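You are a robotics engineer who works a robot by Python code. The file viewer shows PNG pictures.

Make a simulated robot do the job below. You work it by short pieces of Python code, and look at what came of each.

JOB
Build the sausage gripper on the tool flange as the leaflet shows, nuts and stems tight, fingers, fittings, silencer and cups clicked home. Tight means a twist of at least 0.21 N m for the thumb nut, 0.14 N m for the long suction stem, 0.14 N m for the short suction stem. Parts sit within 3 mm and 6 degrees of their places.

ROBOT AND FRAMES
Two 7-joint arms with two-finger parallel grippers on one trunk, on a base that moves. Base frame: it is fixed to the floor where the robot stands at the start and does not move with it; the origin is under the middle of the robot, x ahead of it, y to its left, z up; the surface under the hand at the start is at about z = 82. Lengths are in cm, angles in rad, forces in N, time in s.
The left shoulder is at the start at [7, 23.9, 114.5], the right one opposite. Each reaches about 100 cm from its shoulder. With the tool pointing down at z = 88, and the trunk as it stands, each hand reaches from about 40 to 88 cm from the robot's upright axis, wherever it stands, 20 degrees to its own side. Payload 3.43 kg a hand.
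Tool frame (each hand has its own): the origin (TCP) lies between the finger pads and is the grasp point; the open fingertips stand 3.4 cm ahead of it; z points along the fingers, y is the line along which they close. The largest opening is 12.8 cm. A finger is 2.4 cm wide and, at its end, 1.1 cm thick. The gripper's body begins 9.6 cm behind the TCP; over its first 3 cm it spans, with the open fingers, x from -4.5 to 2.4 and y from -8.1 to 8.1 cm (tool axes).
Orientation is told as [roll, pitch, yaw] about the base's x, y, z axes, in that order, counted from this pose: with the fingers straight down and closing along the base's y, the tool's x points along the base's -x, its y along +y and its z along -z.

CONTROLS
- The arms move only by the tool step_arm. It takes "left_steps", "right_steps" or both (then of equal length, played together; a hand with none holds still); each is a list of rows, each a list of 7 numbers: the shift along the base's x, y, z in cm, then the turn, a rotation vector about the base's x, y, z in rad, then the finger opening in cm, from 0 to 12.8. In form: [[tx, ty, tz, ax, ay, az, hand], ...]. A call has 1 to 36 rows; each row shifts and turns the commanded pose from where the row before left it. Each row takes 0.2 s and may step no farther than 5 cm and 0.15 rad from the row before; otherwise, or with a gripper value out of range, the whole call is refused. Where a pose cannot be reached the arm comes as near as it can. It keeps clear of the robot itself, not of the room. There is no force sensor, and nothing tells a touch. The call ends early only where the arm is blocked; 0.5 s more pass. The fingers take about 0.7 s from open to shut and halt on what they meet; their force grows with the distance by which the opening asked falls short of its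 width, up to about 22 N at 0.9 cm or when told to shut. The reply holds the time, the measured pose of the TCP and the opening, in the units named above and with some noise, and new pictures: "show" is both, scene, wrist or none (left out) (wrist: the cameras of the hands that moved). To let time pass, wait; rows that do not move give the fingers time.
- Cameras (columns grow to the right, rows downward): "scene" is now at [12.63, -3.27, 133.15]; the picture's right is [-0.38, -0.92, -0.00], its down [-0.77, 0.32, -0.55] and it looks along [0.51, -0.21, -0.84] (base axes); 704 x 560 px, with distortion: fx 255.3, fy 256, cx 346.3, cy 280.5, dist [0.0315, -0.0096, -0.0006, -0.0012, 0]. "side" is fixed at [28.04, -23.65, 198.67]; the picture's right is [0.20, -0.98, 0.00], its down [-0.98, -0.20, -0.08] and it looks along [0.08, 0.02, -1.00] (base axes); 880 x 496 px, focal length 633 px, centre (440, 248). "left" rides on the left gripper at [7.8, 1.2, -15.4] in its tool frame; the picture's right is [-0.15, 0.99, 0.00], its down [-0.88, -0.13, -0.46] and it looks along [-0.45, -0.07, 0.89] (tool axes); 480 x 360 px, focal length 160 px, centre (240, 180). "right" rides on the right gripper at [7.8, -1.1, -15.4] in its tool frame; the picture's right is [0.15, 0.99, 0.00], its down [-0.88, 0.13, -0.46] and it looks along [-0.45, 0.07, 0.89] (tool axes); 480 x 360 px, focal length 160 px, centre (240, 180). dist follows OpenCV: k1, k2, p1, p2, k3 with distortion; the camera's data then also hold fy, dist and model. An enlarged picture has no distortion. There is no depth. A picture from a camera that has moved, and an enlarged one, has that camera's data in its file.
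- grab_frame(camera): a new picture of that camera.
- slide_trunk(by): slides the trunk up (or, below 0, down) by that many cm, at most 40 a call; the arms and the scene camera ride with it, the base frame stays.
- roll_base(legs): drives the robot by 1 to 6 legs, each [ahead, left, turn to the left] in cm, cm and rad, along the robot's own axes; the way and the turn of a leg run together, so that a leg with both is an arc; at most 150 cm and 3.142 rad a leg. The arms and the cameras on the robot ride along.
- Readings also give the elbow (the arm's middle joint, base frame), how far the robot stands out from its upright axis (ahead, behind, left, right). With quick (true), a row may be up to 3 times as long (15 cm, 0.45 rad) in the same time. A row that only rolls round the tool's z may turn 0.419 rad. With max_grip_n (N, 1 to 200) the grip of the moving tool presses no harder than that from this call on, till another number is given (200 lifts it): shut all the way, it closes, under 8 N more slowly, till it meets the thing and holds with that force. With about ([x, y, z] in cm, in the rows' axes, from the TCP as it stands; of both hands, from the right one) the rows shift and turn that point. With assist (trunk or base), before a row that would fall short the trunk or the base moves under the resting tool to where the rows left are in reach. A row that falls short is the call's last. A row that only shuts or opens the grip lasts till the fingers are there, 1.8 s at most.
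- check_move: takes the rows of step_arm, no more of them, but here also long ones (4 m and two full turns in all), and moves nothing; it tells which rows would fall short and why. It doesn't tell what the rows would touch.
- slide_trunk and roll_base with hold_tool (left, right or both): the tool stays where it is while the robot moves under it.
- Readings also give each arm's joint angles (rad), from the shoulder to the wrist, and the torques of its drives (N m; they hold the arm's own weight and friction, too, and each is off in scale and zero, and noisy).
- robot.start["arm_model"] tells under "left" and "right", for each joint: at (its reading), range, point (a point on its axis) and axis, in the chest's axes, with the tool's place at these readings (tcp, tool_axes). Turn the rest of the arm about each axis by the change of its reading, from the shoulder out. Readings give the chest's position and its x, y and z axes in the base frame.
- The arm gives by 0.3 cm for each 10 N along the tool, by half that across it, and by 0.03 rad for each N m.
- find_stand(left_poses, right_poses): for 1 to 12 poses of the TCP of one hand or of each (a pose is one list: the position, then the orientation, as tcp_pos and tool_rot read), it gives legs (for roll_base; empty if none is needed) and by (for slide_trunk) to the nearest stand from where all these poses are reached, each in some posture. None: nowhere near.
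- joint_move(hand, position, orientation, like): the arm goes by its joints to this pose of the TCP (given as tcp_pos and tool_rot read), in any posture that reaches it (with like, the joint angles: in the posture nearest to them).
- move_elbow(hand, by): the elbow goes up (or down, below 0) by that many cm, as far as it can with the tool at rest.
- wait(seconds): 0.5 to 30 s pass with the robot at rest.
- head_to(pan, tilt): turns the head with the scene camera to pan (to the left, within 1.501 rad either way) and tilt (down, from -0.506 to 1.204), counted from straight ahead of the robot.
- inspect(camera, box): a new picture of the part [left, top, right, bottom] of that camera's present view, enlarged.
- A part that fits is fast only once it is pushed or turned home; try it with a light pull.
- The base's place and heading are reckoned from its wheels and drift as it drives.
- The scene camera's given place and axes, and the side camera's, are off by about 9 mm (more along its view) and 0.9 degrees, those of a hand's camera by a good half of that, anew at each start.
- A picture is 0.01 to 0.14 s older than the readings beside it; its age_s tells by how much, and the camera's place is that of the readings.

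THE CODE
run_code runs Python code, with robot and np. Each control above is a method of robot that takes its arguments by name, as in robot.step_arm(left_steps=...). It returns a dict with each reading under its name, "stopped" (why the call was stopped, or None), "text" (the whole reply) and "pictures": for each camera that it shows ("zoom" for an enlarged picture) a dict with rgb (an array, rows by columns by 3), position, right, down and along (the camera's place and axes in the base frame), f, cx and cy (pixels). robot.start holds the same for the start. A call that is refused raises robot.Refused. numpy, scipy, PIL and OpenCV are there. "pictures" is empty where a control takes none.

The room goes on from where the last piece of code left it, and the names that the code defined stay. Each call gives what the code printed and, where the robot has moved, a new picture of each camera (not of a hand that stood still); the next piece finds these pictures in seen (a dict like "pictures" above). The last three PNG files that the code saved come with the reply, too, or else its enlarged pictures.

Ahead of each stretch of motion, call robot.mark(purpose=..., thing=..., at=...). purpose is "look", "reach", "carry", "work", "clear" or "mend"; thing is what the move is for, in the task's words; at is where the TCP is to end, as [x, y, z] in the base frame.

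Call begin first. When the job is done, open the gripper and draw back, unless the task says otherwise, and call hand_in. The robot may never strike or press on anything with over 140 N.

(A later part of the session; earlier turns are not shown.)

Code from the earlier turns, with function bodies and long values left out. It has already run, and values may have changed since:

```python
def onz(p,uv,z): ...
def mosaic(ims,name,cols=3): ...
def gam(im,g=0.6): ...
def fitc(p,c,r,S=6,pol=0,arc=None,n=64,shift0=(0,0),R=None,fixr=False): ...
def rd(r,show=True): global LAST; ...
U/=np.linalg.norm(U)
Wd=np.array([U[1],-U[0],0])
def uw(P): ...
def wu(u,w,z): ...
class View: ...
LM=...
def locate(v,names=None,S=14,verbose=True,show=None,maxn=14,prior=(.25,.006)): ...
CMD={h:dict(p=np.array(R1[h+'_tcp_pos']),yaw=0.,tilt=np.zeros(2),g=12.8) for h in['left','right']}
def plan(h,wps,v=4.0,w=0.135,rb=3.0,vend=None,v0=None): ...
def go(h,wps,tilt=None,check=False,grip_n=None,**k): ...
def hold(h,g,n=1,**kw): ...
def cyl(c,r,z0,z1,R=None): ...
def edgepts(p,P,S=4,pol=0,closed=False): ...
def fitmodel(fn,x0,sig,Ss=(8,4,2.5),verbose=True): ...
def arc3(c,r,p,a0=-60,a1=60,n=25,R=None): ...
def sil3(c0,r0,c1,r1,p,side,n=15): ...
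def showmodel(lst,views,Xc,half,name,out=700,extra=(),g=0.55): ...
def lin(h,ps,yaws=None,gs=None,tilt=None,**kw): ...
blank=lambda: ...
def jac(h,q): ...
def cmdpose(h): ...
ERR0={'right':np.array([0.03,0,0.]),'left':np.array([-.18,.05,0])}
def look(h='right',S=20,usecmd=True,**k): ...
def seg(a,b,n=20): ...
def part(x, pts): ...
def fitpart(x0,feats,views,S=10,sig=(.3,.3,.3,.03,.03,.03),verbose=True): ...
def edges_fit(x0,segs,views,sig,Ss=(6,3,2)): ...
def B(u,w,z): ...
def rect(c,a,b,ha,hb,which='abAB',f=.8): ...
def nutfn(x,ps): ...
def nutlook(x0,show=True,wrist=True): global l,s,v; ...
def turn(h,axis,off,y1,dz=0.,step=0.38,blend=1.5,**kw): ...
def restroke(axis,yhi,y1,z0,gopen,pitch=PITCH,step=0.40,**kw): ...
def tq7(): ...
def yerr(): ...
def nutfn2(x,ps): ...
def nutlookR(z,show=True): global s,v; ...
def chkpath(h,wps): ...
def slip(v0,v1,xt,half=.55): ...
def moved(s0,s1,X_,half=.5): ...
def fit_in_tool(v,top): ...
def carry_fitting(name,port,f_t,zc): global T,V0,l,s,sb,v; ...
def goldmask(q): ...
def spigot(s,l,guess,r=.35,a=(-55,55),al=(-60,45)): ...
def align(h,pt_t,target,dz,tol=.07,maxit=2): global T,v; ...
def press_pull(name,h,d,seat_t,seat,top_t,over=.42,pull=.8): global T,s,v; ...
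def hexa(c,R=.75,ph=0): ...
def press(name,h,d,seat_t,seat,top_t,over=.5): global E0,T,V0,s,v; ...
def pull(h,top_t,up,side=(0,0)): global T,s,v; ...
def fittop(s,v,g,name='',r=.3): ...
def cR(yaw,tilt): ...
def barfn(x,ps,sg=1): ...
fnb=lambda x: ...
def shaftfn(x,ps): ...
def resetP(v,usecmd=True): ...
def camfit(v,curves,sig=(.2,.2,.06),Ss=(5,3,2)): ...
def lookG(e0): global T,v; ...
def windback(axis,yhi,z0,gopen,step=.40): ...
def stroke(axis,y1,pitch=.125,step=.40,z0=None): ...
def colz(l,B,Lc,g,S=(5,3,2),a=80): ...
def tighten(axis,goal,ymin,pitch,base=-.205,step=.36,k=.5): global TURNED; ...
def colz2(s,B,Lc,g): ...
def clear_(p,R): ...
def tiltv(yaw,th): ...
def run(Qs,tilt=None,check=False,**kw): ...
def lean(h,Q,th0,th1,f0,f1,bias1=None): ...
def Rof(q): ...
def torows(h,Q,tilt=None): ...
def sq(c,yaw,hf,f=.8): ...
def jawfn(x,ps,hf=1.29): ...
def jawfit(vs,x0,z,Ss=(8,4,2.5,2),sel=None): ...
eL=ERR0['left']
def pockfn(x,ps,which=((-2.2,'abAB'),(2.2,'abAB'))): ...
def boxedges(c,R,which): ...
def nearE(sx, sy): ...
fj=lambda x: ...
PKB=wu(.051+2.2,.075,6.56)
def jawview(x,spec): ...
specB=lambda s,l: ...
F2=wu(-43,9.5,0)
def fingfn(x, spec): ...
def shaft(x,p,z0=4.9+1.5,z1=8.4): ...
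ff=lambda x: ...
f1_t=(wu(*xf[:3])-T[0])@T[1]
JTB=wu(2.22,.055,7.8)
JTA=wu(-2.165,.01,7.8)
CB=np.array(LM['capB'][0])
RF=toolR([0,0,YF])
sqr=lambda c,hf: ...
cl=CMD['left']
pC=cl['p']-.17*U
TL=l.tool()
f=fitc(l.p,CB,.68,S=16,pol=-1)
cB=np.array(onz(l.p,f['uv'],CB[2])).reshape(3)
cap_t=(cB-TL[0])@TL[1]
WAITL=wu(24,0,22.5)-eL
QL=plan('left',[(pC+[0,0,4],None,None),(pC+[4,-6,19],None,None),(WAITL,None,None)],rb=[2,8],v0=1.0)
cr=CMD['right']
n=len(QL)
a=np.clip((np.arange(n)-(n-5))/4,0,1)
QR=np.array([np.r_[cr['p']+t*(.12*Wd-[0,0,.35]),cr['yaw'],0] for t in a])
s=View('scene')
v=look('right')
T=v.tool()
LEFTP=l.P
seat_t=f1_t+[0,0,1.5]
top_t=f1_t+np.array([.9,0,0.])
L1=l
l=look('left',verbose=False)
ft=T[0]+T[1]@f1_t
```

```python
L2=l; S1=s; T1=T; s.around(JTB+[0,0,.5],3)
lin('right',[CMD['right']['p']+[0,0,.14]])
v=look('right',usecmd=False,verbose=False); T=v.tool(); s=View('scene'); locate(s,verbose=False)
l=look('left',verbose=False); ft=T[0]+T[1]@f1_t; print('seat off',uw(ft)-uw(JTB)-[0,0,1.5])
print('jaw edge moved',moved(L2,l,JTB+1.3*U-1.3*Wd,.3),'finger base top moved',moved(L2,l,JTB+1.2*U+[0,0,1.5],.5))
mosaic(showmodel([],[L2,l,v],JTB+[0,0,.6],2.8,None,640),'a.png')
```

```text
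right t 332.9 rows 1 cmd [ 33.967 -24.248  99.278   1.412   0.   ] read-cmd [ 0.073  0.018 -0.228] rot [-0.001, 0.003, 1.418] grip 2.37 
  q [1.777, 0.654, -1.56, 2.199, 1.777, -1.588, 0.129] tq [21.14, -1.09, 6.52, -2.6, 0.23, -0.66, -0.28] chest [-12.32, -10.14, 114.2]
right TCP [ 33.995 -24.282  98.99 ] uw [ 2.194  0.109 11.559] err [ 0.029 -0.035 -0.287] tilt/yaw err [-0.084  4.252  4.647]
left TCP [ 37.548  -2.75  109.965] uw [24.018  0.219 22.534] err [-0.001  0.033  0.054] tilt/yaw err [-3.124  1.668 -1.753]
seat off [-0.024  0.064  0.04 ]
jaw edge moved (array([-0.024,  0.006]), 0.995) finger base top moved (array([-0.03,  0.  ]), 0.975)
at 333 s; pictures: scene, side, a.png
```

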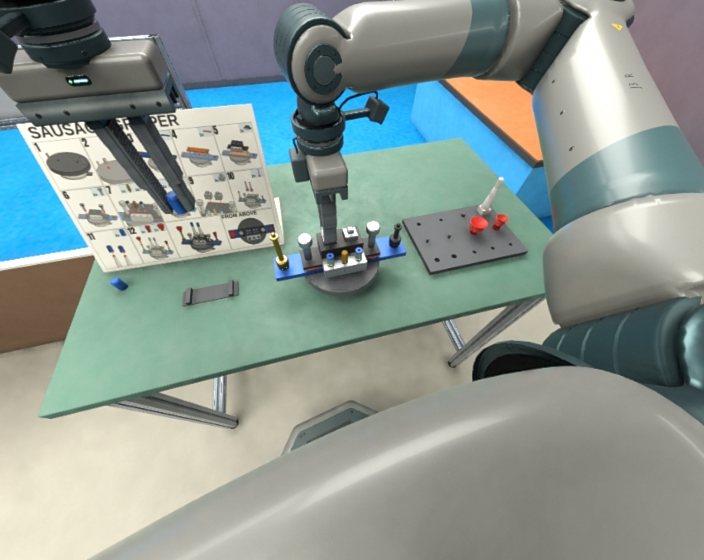

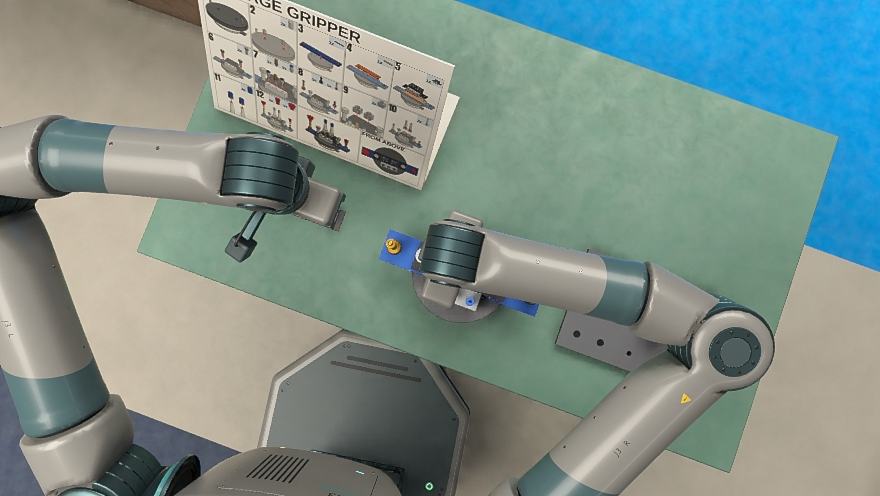

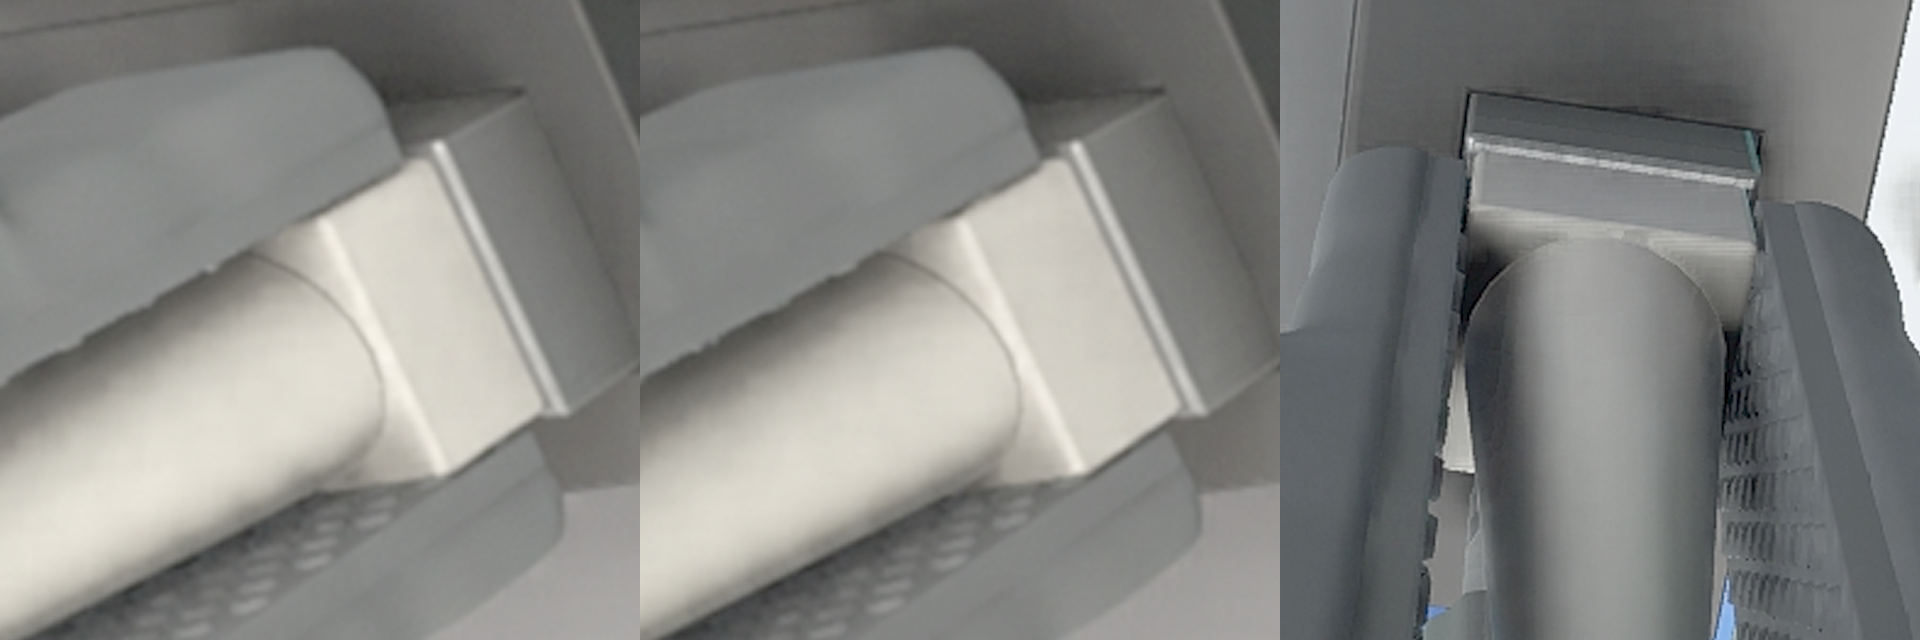

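```python
h='right'; p=CMD[h]['p'].copy(); y=CMD[h]['yaw']; e=ERR0[h]
robot.mark(purpose='clear',thing='first finger',at=[float(a) for a in p+[0,0,2]-5*U])
run({h:np.array([np.r_[p,y,0],np.r_[p-[0,0,.27],y,0],np.r_[p-[0,0,.27],y,3.8]])})
p=CMD[h]['p'].copy()
wps=[(p+[0,0,2.2]-.3*U,None,4.0),(p+[0,0,2.6]-7*U,None,4.0),(F2+[0,0,12.3]-e,None,4.0),(F2+[0,0,2.4]-e,None,4.0)]
robot.mark(purpose='reach',thing='second finger',at=[float(a) for a in wps[-1][0]])
go(h,wps,rb=[1.2,2,3.5],v0=1.0,tilt=(-.004,-.006))
s=View('scene'); locate(s); v=look('right'); l=look('left'); T=v.tool()
for vv in (s,l): vv.around(JTB+[0,0,1],3); vv.around(JTB+[0,0,9.5],2)
def fingerfit(J,s,l,lsel=('t:pp-pm','v:pp','v:pm')):
    spec=[(s.p,['t:pm-mm','v:pm','v:mm','b:pm-mm']),(l.p,list(lsel))]
    ff=lambda x:jawview(x,spec)+shaft(x,s.p,6.6,8.4)+shaft(x,l.p,6.6,8.4)
    x=fitmodel(ff,[*(uw(J)+[0,0,1.5]),0,0,0,1.46,1.2],[.1,.1,.1,.02,.02,.02,.02,.01],Ss=(5,3,2)); print('base off',x[:3]-uw(J)-[0,0,1.5]); return x,ff
xf1,ff=fingerfit(JTB,s,l)
mosaic(showmodel(ff(xf1),[s,l],JTB+[0,0,5],6,None,640)+showmodel([],[v],F2+[0,0,-1],5,None,640,extra=[sqr(F2+[0,0,-2.6],1.2)]),'a.png')
```

```text
right t 334.2 rows 2 cmd [ 33.967 -24.248  99.008   1.412   3.8  ] read-cmd [ 0.053 -0.032 -0.178] rot [0.001, 0.003, 1.42] grip 3.86 
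  q [1.773, 0.654, -1.56, 2.197, 1.775, -1.587, 0.127] tq [21.06, -2.38, 6.31, -2.72, 0.17, -0.18, -0.2] chest [-12.33, -10.16, 114.22]
right t 338.7 rows 18 cmd [ 36.107 -70.392  89.831   1.412   4.   ] read-cmd [-0.137 -0.158 -0.171] rot [-0.009, 0.004, 1.42] grip 3.97 
  q [1.625, 1.461, -1.655, 1.742, 1.562, -1.532, -1.14] tq [12.02, -2.65, 7.56, -1.24, 0.14, -0.26, -0.2] chest [-12.27, -10.44, 114.27]
scene loc [-0.035  0.018 -0.009] [ 0.244  0.351 -0.373] capA:0.2 cupB:0.6 cupS:0.7 rh1:0.2 rh2:0.2 nutL:0.1 nutR:0.2 rhG:0.1 ftL:0.2 ftR:0.1
right too few landmarks ['cupS']
right TCP [ 36.137 -70.392  89.831] uw [-43.    9.5   2.4] err [0.03 0.   0.  ] tilt/yaw err [-9.     4.     7.674]
left loc [-0.041  0.309  0.11 ] [ 3.6   -1.949  0.271] capA:0.7 cupB:1.1 rim:1.8 rh1:0.2 rh2:0.1 nutL:0.6 nutR:0.6 ftL:0.0 ftR:0.0
left TCP [ 37.562  -2.885 109.946] uw [23.887  0.254 22.515] err [ 0.013 -0.102  0.035] tilt/yaw err [-2.077  2.789 -1.679]
fit [ 2.334 -0.023  9.499 -0.009  0.016  0.014  1.585  1.239] +- [0.008 0.009 0.014 0.006 0.001 0.001 0.013 0.005] med res [0.37, 1.12, 0.39, 0.25, 0.24, 0.15, 1.51, 0.18, 0.28, 0.15, 0.53]
base off [ 0.114 -0.078  0.199]
at 339 s; pictures: scene, right, side, a.png
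```

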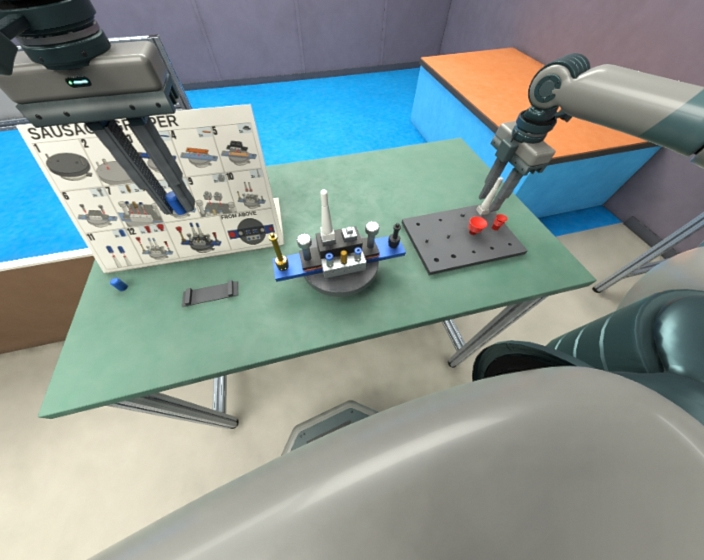

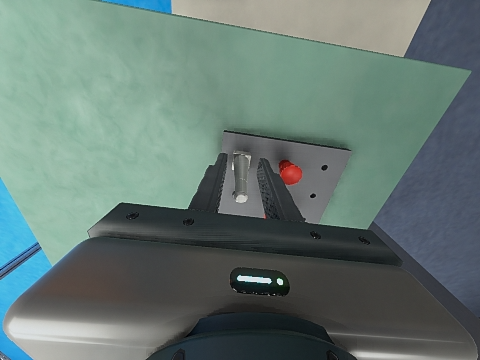

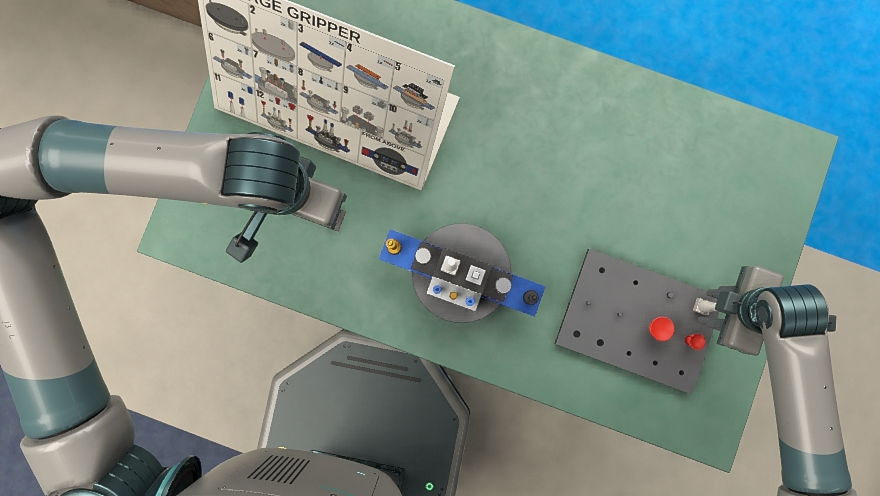

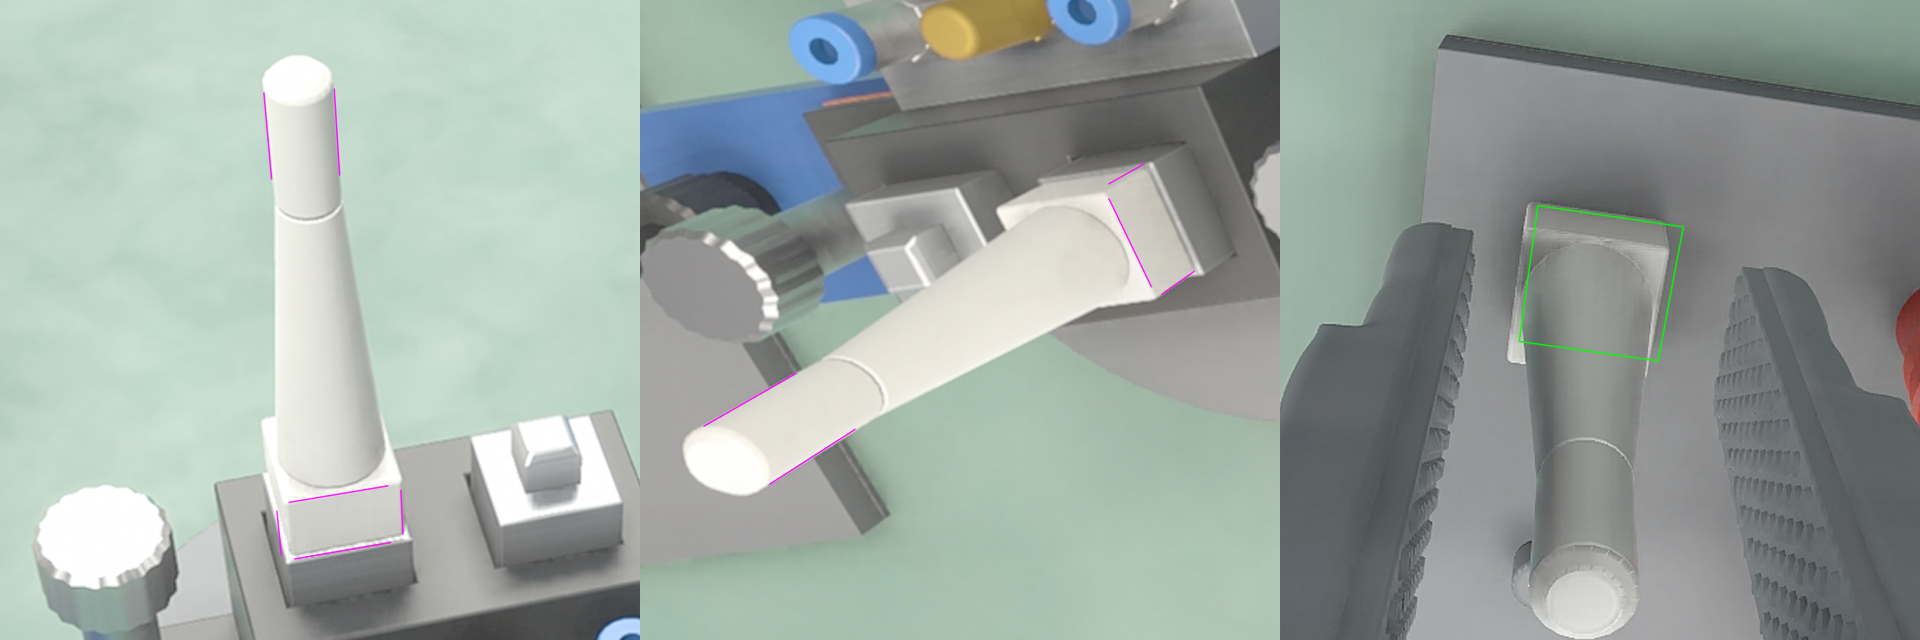

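```python
l2=View('left'); l2.P=LEFTP; locate(l2,names=['capA','rh1','rh2','ftL','ftR','rhG','cupB','cupS','nutL','nutR']); l=l2
g=JTB+[0,0,.6]
ims=[vv.crop(g,2.2,640)['rgb'] for vv in (L2,l,s)]
mosaic([gam(i_,1.3) for i_ in ims],'a.png')
print('jaw edge moved',moved(L2,l,JTB+1.3*U-1.3*Wd-[0,0,.2],.25),moved(L2,l,JTB+1.3*U+1.3*Wd-[0,0,.2],.25),'pocket corner',moved(L2,l,PKB+1.37*U-1.37*Wd,.25),'cone foot',moved(L2,l,JTB+1.1*U+[0,0,1.5],.5))
```

```text
left loc [-0.09   0.062  0.031] [ 1.951  0.19  -0.256] capA:1.1 rh1:0.1 rh2:0.1 ftL:0.1 ftR:0.1 cupB:0.8 nutL:0.3 nutR:0.3
jaw edge moved (array([-0.015, -0.01 ]), 0.972) (array([-0.01 ,  0.005]), 0.976) pocket corner (array([-0.025,  0.005]), 0.957) cone foot (array([-0.01,  0.  ]), 0.861)
at 339 s; pictures: a.png
```

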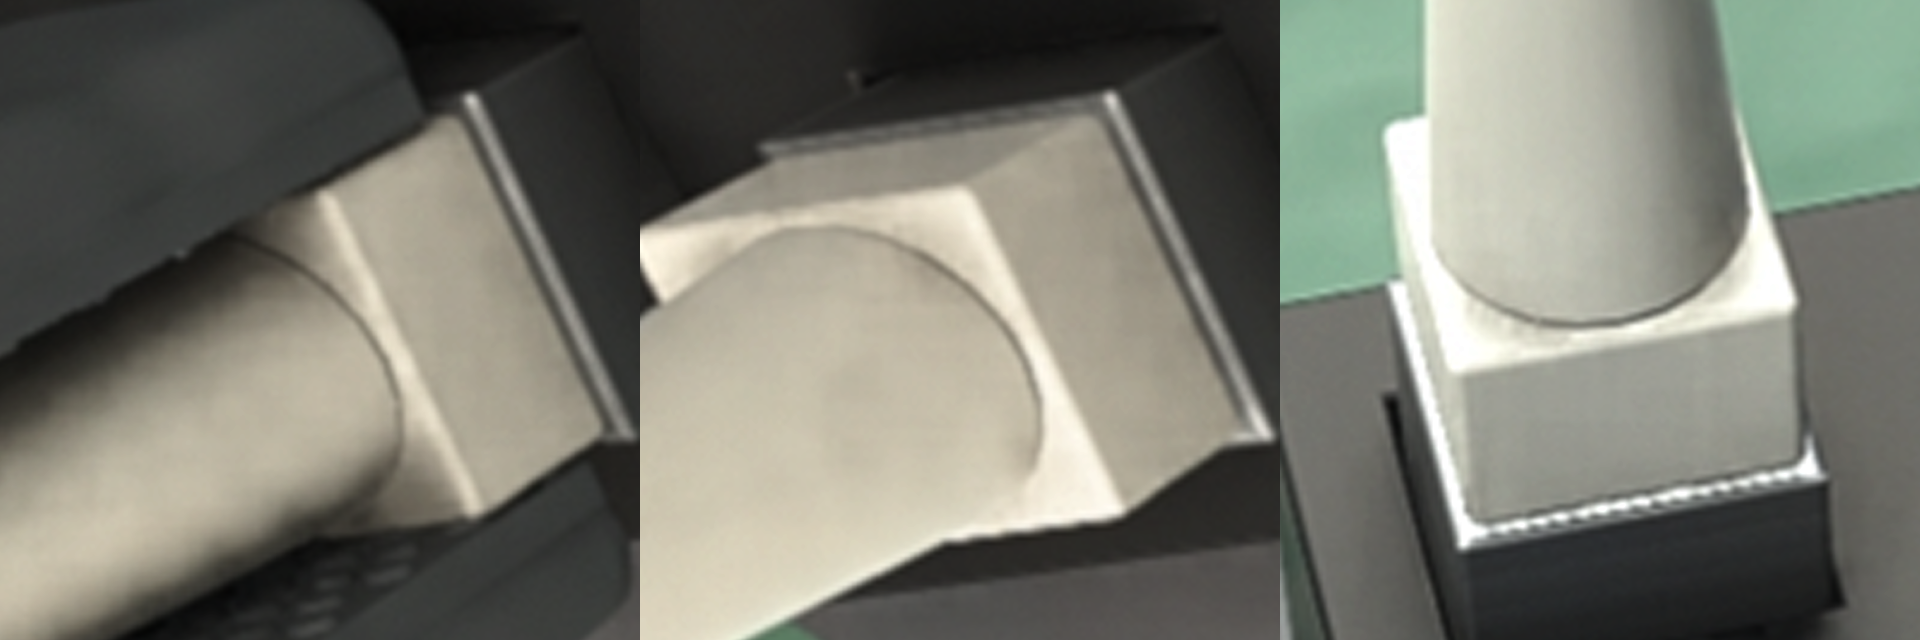

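```python
resetP(v,False); v.around(F2+[0,0,-3],2.5); v.around(F2+[0,0,5],2)
cvF=lambda c:[seg(c-1.2*U-1.0*Wd,c-1.2*U+1.0*Wd),seg(c-1.2*U-1.0*Wd-[0,0,1.46],c-1.2*U+1.0*Wd-[0,0,1.46]),sil3(c+[0,0,6.6],.6,c+[0,0,8.4],.6,v.p,1),sil3(c+[0,0,6.6],.6,c+[0,0,8.4],.6,v.p,-1),arc3(wu(-43.002,3.008,-.525),1.39,v.p,-170,170,60)]
c2=F2+[0,0,-2.576]+.015*Wd
T=camfit(v,cvF(c2),sig=(.2,.2,.1),Ss=(8,4,2.5,2))
showmodel([(v.p,c) for c in cvF(c2)],[v],F2+[0,0,-1]-2*Wd,6,'a.png',640)
cr=CMD['right']; pF=cr['p']+(F2+[0,0,-.38]-T[0])*[.6,.6,1]; print(pF-cr['p'])
robot.mark(purpose='reach',thing='second finger',at=[float(a) for a in pF])
run({'right':np.array([np.r_[cr['p'],cr['yaw'],4.0]]+[np.r_[pF+[0,0,z_],cr['yaw'],g_] for z_,g_ in ((1.9,3.8),(1.0,3.5),(.3,3.3),(0,3.1),(0,3.0))])},{'right':(0.,-.008)})
hold('right',0)
v=View('right'); resetP(v,False); T=camfit(v,cvF(c2),sig=(.2,.2,.1),Ss=(8,4,2.5,2))
l=View('left'); l.P=LEFTP; locate(l,names=['capA','rh1','rh2','ftL','ftR','rhG','cupB','cupS','nutL','nutR']); s=View('scene'); locate(s,verbose=False)
for vv in (v,l,s): vv.around(F2+[0,0,-3],2.5); vv.around(F2+[0,0,5.5],1.8)
spec=[(v.p,['t:mm-mp','b:mm-mp']),(s.p,['b:pp-pm','v:pp'])]
ff=lambda x:jawview(x,spec)+shaft(x,v.p)
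xf=fitmodel(ff,[-43,9.5,-2.576,0,0,0,1.46,1.2],[.1,.1,.01,.02,.01,.01,.02,.01],Ss=(5,3,2))
f2_t=(wu(*xf[:3])-T[0])@T[1]; print(f2_t); VF=v
showmodel(ff(xf),[v,s],F2+[0,0,0],6,'b.png',700); pass
```

```text
fit [-0.111 -0.009 -0.058] +- [0.005 0.003 0.012] med res [0.13, 0.33, 0.4, 0.39, 0.53]
right TCP uw [-43.293   9.351   2.172] err [-0.163 -0.266 -0.228]
[ 0.116  0.159 -2.552]
right t 340.5 rows 5 cmd [ 36.223 -70.233  87.279   1.412   3.   ] read-cmd [-0.033 -0.077 -0.109] rot [-0.006, 0.001, 1.418] grip 3.0 
  q [1.578, 1.447, -1.669, 1.73, 1.553, -1.473, -1.136] tq [12.78, -1.57, 7.61, -1.14, 0.09, -0.24, -0.19] chest [-12.27, -10.44, 114.27]
right t 341.1 rows 1 cmd [ 36.223 -70.233  87.279   1.412   0.   ] read-cmd [-0.113 -0.087 -0.059] rot [0.0, -0.001, 1.417] grip 2.34 
  q [1.578, 1.445, -1.669, 1.728, 1.557, -1.478, -1.136] tq [13.34, -2.37, 8.21, -1.77, -0.17, 0.4, -0.24] chest [-12.31, -10.44, 114.27]
fit [ 0.157 -0.059 -0.412] +- [0.007 0.003 0.015] med res [0.46, 1.25, 0.33, 0.93, 1.68]
right TCP uw [-42.776   9.403  -0.623] err [-0.146  0.077 -0.471]
left loc [-0.11   0.035  0.002] [ 1.592  0.19  -0.041] capA:1.1 rh1:0.1 rh2:0.1 ftL:0.1 ftR:0.1 cupB:0.7 nutL:0.3 nutR:0.3
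fit [-42.968   9.466  -2.573   0.02    0.005  -0.009   1.345   1.234] +- [0.006 0.019 0.01  0.004 0.002 0.003 0.014 0.008] med res [0.13, 0.05, 0.1, 0.05, 0.18, 0.07]
[ 0.194 -0.062  1.95 ]
at 341 s; pictures: scene, right, side, a.png, b.png
```

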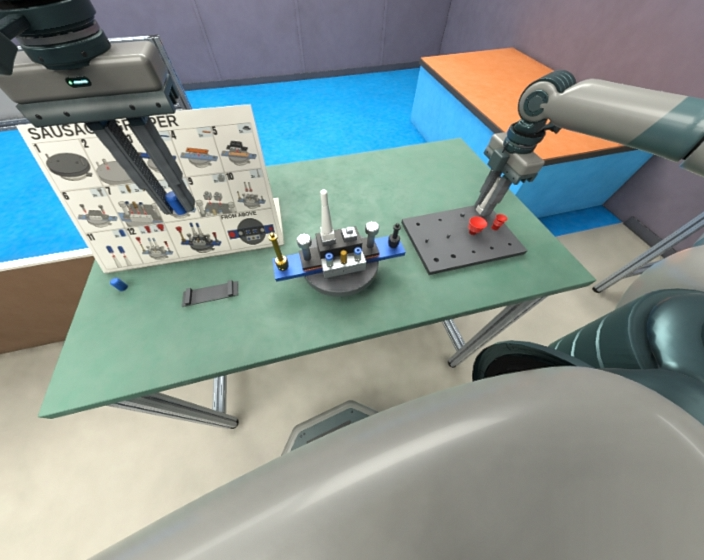

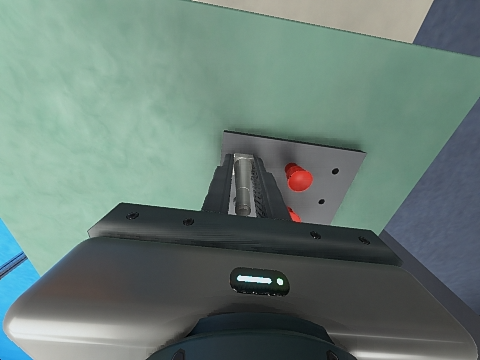

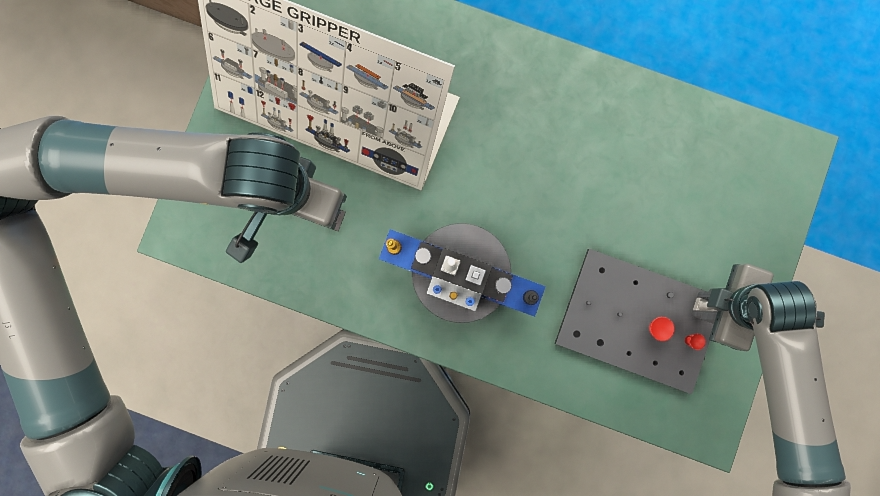

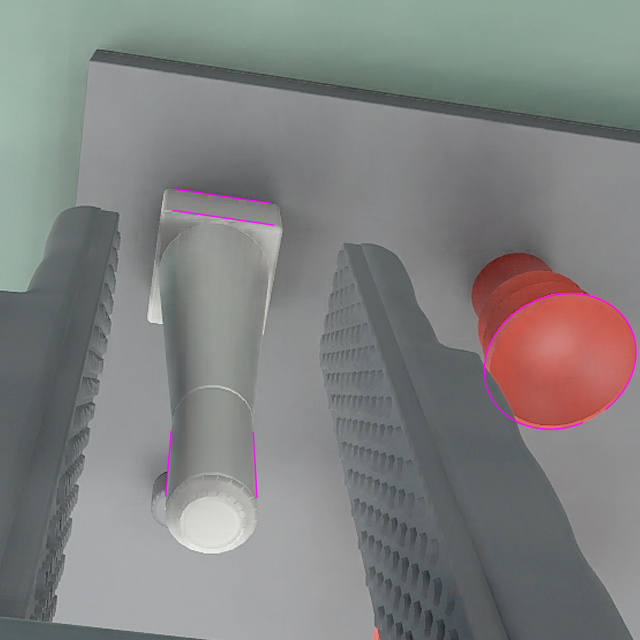

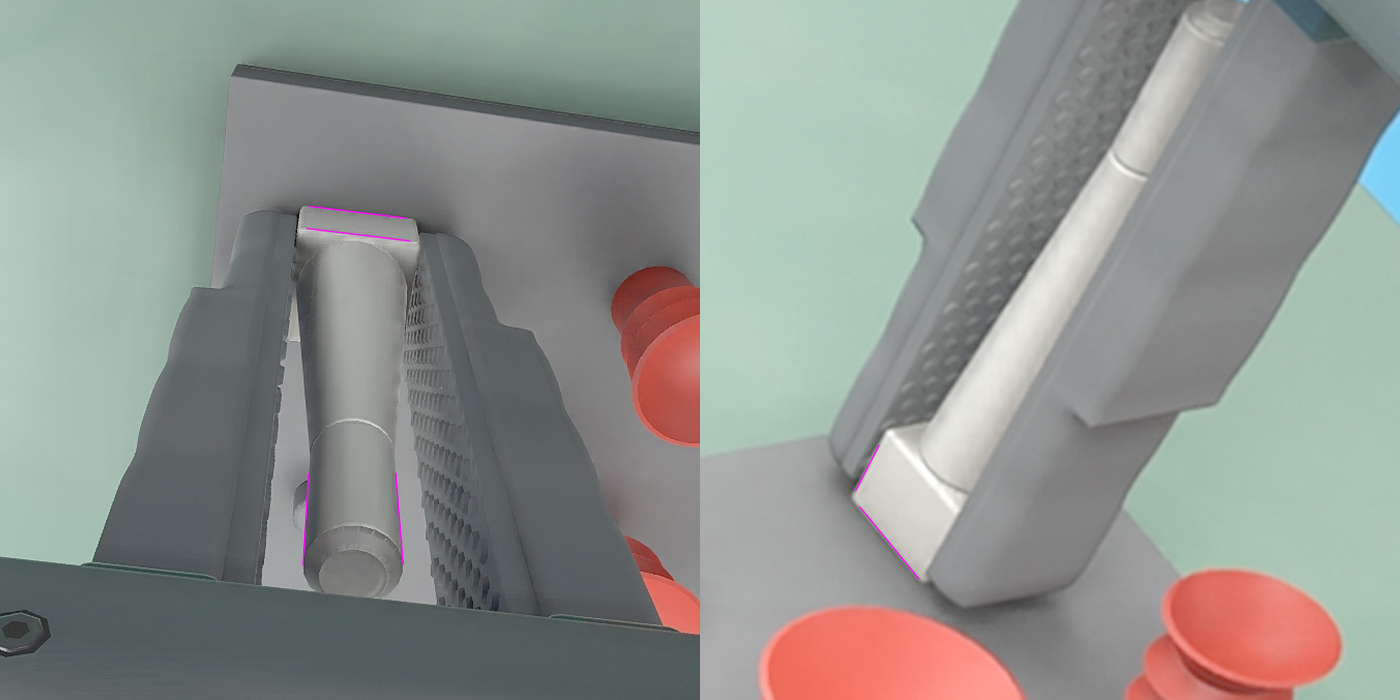

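```python
f2_t=np.array([.06,-.02,2.31]); p=CMD['right']['p'].copy(); e=ERR0['right']
hov=JTA+[0,0,1.0+.5+1.5]-RF@f2_t-e+.05*Wd
robot.mark(purpose='carry',thing='second finger',at=[float(a) for a in hov])
go('right',[(p+[0,0,3.0],None,None),(wu(-35,8,14.8)-e,None,None),(hov+[0,0,1.8]-1.0*U,None,None),(hov,None,None)],rb=[1,6,1.5],v0=.8,v=3.8,tilt=(-.003,-.003))
NL=['capA','rh1','rh2','ftL','ftR','rhG','cupB','cupS','nutL','nutR']
s=View('scene'); locate(s); v=look('right'); T=v.tool(); l=View('left'); l.P=LEFTP; locate(l,names=NL)
ft=T[0]+T[1]@f2_t; print('finger base bottom off',uw(ft)-uw(JTA)-[0,0,1.5])
showmodel([],[s,l,v],JTA+[0,0,1.5],3.2,'a.png',640,extra=[sqr(ft,1.2),sqr(ft-[0,0,1.46],1.2),sqr(JTA,1.3)],g=.9); pass
```

```text
right t 345.2 rows 17 cmd [ 33.219 -28.517 100.541   1.412   0.   ] read-cmd [-0.219  0.037 -0.111] rot [-0.007, 0.0, 1.417] grip 2.34 
  q [1.805, 0.766, -1.543, 2.243, 1.812, -1.614, 0.066] tq [19.09, -2.45, 5.84, -3.49, 0.17, -0.26, -0.28] chest [-12.41, -10.31, 114.28]
scene loc [-0.034  0.009  0.003] [ 0.143  0.306 -0.407] capA:0.2 cupB:0.6 cupS:0.7 rh1:0.2 rh2:0.2 nutL:0.1 nutR:0.2 rhG:0.1 ftL:0.2 ftR:0.1
right loc [0.087 0.009 0.086] [-0.622  3.304  0.305] rim:0.1 ftR:0.1
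right TCP [ 33.105 -28.458 100.473] uw [-2.07  -0.111 13.042] err [-0.114  0.059 -0.068] tilt/yaw err [-3.86  -0.181  5.901]
left loc [-0.025  0.006 -0.   ] [ 0.314 -0.385  0.025] capA:0.2 rh1:0.0 rh2:0.0 ftL:0.1 ftR:0.1 nutL:0.4
finger base bottom off [ 0.036 -0.092  1.432]
at 345 s; pictures: scene, right, side, a.png
```

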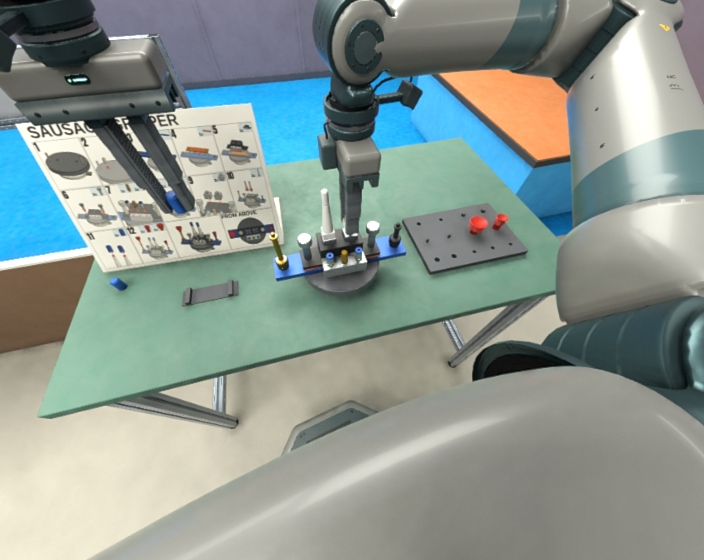

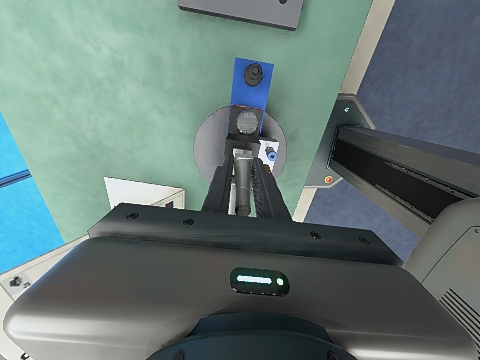

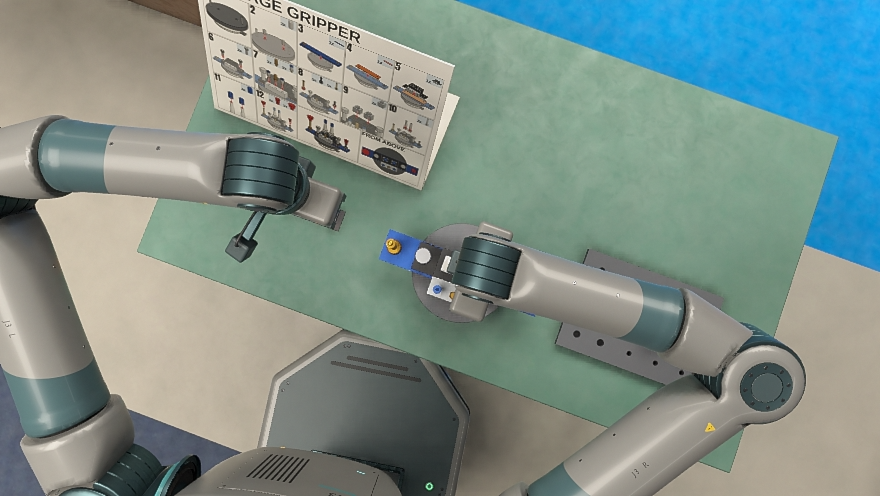

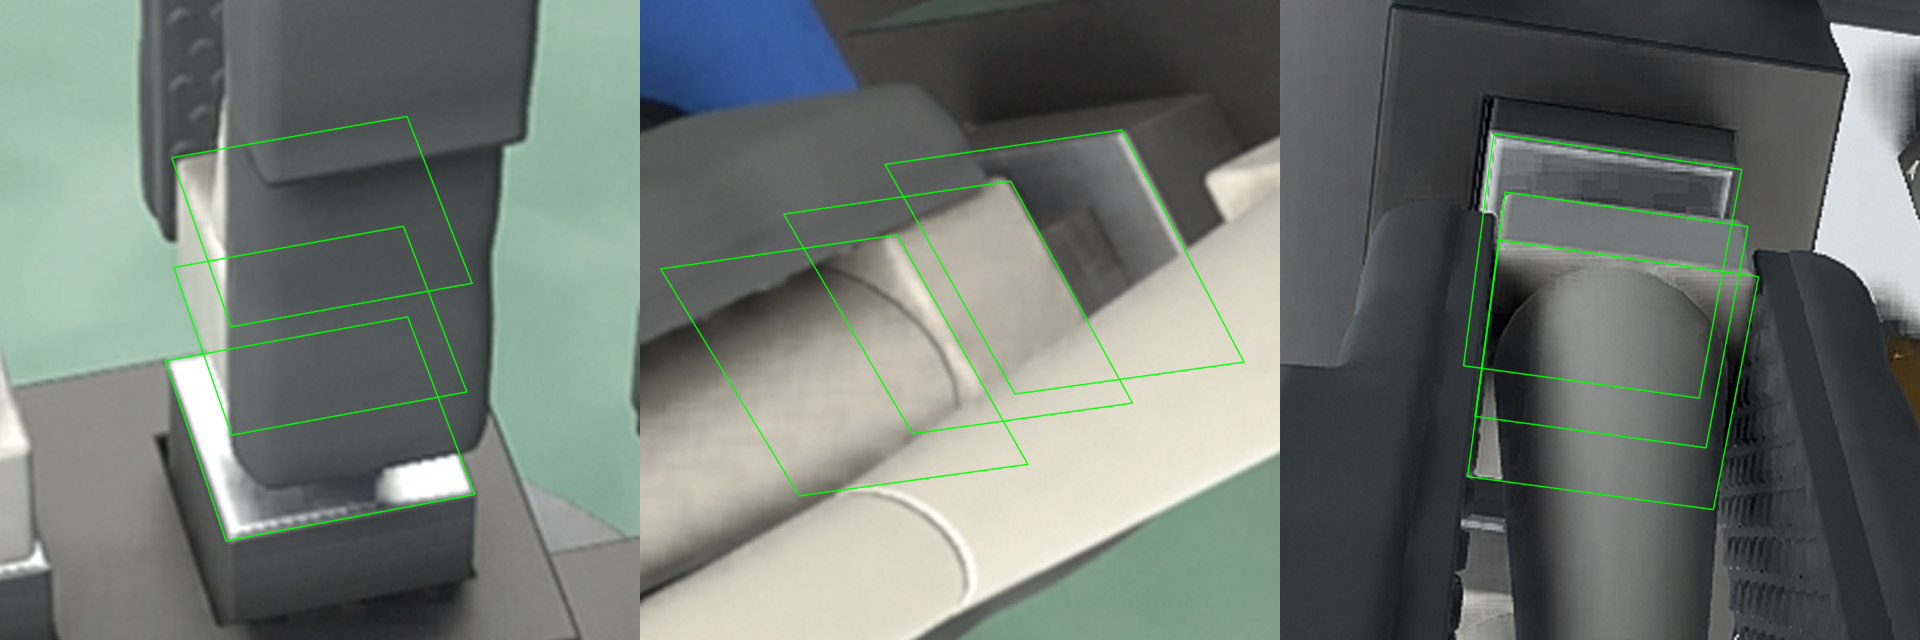

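```python
seat_t=f2_t+[0,0,1.5]; top_t=f2_t+np.array([.9,0,0.]); TQ0=LAST['right_joint torques']
off=press('second finger onto the right jaw','right',.05*Wd-.01*U,seat_t,JTA,top_t,over=.62)
l=View('left'); l.P=LEFTP; locate(l,names=NL); L1=l; S1=s; V1=v
ft=T[0]+T[1]@f2_t
showmodel([],[s,l,v],JTA+[0,0,.6],2.8,'a.png',640,extra=[sqr(ft,1.2),sqr(JTA,1.3)],g=.9); pass
```

```text
right t 346.9 rows 7 cmd [ 33.267 -28.535  98.489   1.412   0.   ] read-cmd [0.083 0.075 0.481] rot [-0.012, 0.002, 1.417] grip 2.33 
  q [1.777, 0.764, -1.555, 2.25, 1.772, -1.604, 0.07] tq [13.39, -3.93, 1.65, -1.57, 0.55, 0.22, -0.24] chest [-12.29, -10.28, 114.23]
right TCP [ 33.263 -28.463  98.967] uw [-2.05   0.045 11.536] err [-0.004  0.071  0.478] tilt/yaw err [-10.858   2.799   4.614]
PRESSED: seat off [ 0.045  0.097 -0.073] push 0.55 cm slip (array([0.011, 0.   ]), 0.9825213551521301)
left loc [-0.035 -0.03  -0.044] [ 0.009 -0.255  0.055] capA:0.4 rh1:0.0 rh2:0.1 ftL:0.1 ftR:0.1 nutL:0.4
at 347 s; pictures: scene, right, side, a.png
```

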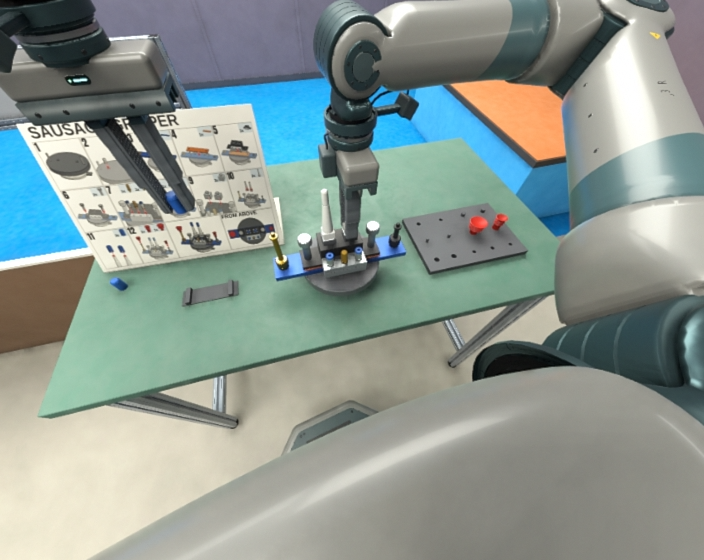

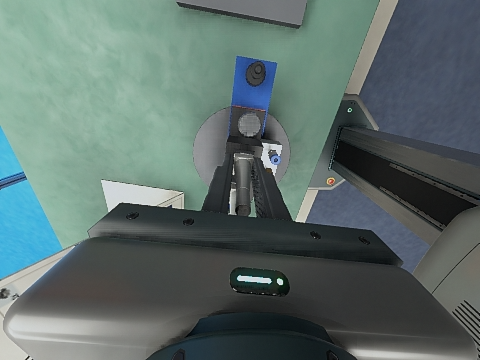

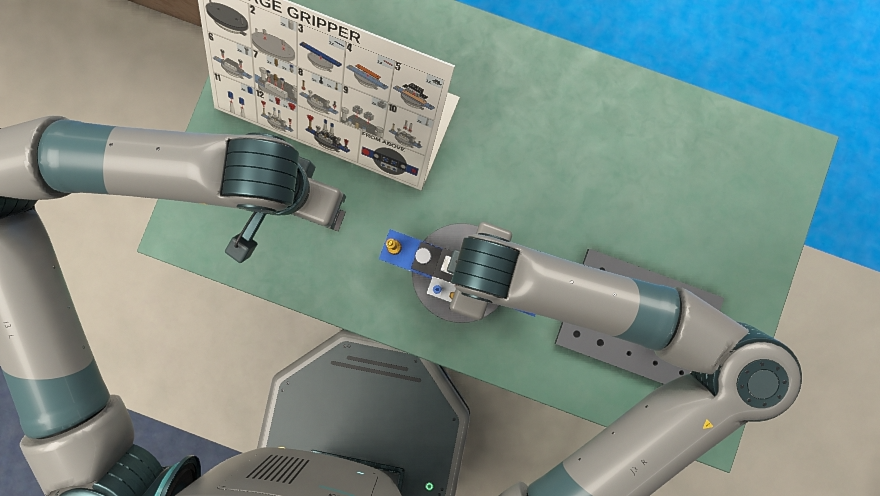

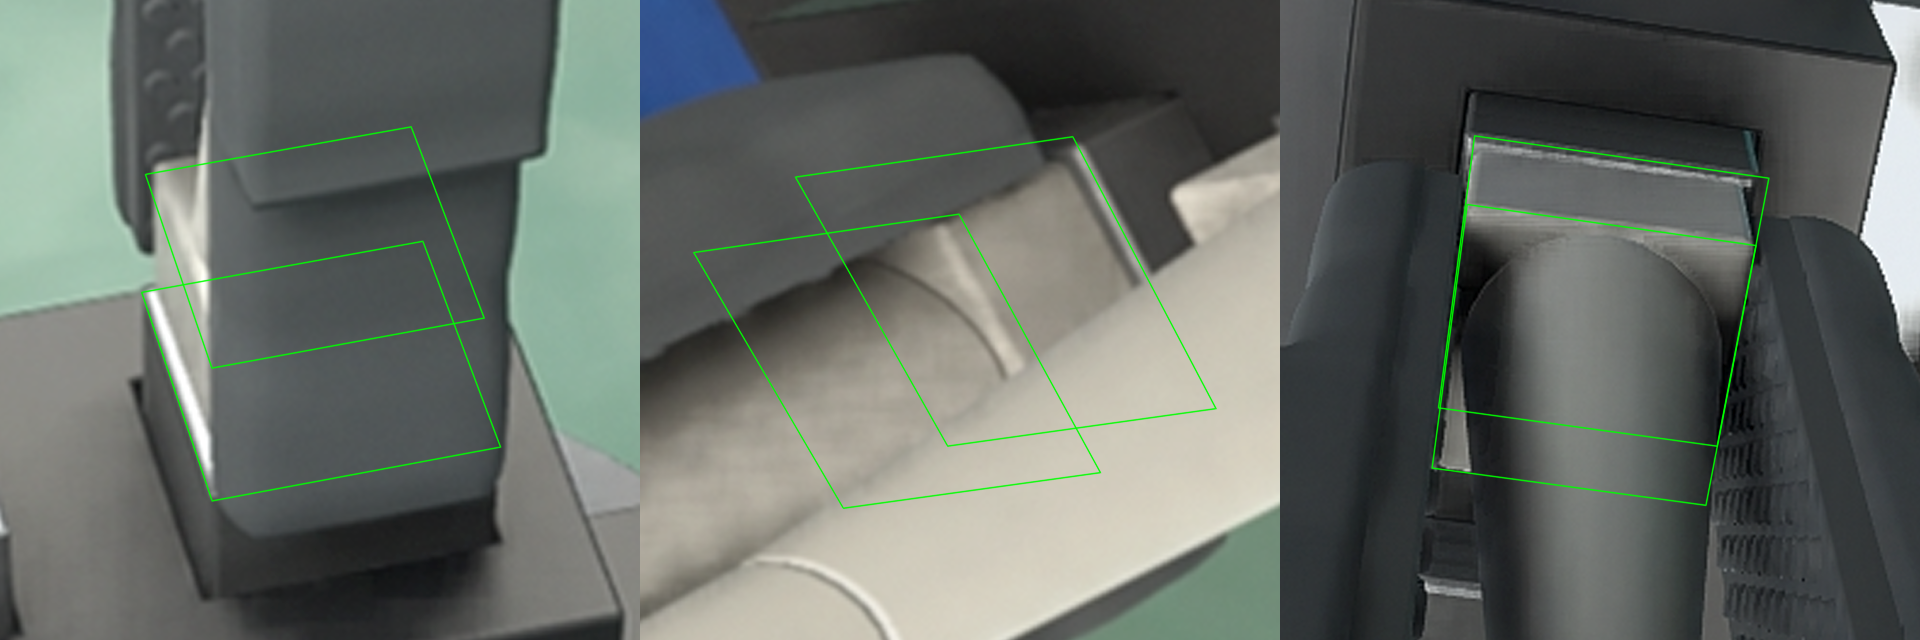

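```python
for vv in (L1,S1,V1): vv.around(JTA+[0,0,.5],3)
robot.mark(purpose='work',thing='second finger: light test pull',at=[float(a) for a in CMD['right']['p']+[0,0,.8]])
pull('right',top_t,v.err[2]+0.30,(0,0))
l=View('left'); l.P=LEFTP; locate(l,names=NL,verbose=False)
def rep(J):
    print('left: jaw corner',moved(L1,l,J+1.3*U-1.3*Wd,.2),'pocket corner',moved(L1,l,J+1.37*U-1.37*Wd-[0,0,1.24],.2),'cone foot',moved(L1,l,J+.9*U-.6*Wd+[0,0,1.5],.3))
    print('head: jaw corner',moved(S1,s,J+1.3*U+1.3*Wd,.2),'pocket corner',moved(S1,s,J+1.37*U-1.37*Wd-[0,0,1.24],.2),'base top',moved(S1,s,J+1.2*U+1.2*Wd+[0,0,1.5],.2))
rep(JTA)
mosaic(showmodel([],[L1,l,v],JTA+[0,0,.6],2.8,None,640,g=.9),'a.png')
```

```text
right t 347.7 rows 2 cmd [ 33.267 -28.535  99.267   1.412   0.   ] read-cmd [ 0.043  0.035 -0.267] rot [-0.005, 0.0, 1.418] grip 2.33 
  q [1.789, 0.77, -1.567, 2.251, 1.78, -1.592, 0.066] tq [20.21, -1.97, 6.41, -2.44, 0.34, -0.42, -0.2] chest [-12.32, -10.28, 114.2]
right TCP [ 33.269 -28.506  99.025] uw [-2.091  0.058 11.595] err [ 0.002  0.029 -0.241] tilt/yaw err [-4.848 -0.137  5.846]
PULLED: TCP rose [ 0.006 -0.043  0.059] slip (array([0., 0.]), 0.9968270063400269) part moved in head view (array([ 0.048, -0.024]), 0.995)
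left: jaw corner (array([-0.048, -0.004]), 0.997) pocket corner (array([-0.028, -0.02 ]), 0.873) cone foot (array([-0.072, -0.018]), 0.958)
head: jaw corner (array([ 0.024, -0.004]), 0.988) pocket corner (array([ 0.004, -0.008]), 0.987) base top (array([ 0.028, -0.008]), 0.992)
at 348 s; pictures: scene, side, a.png
```

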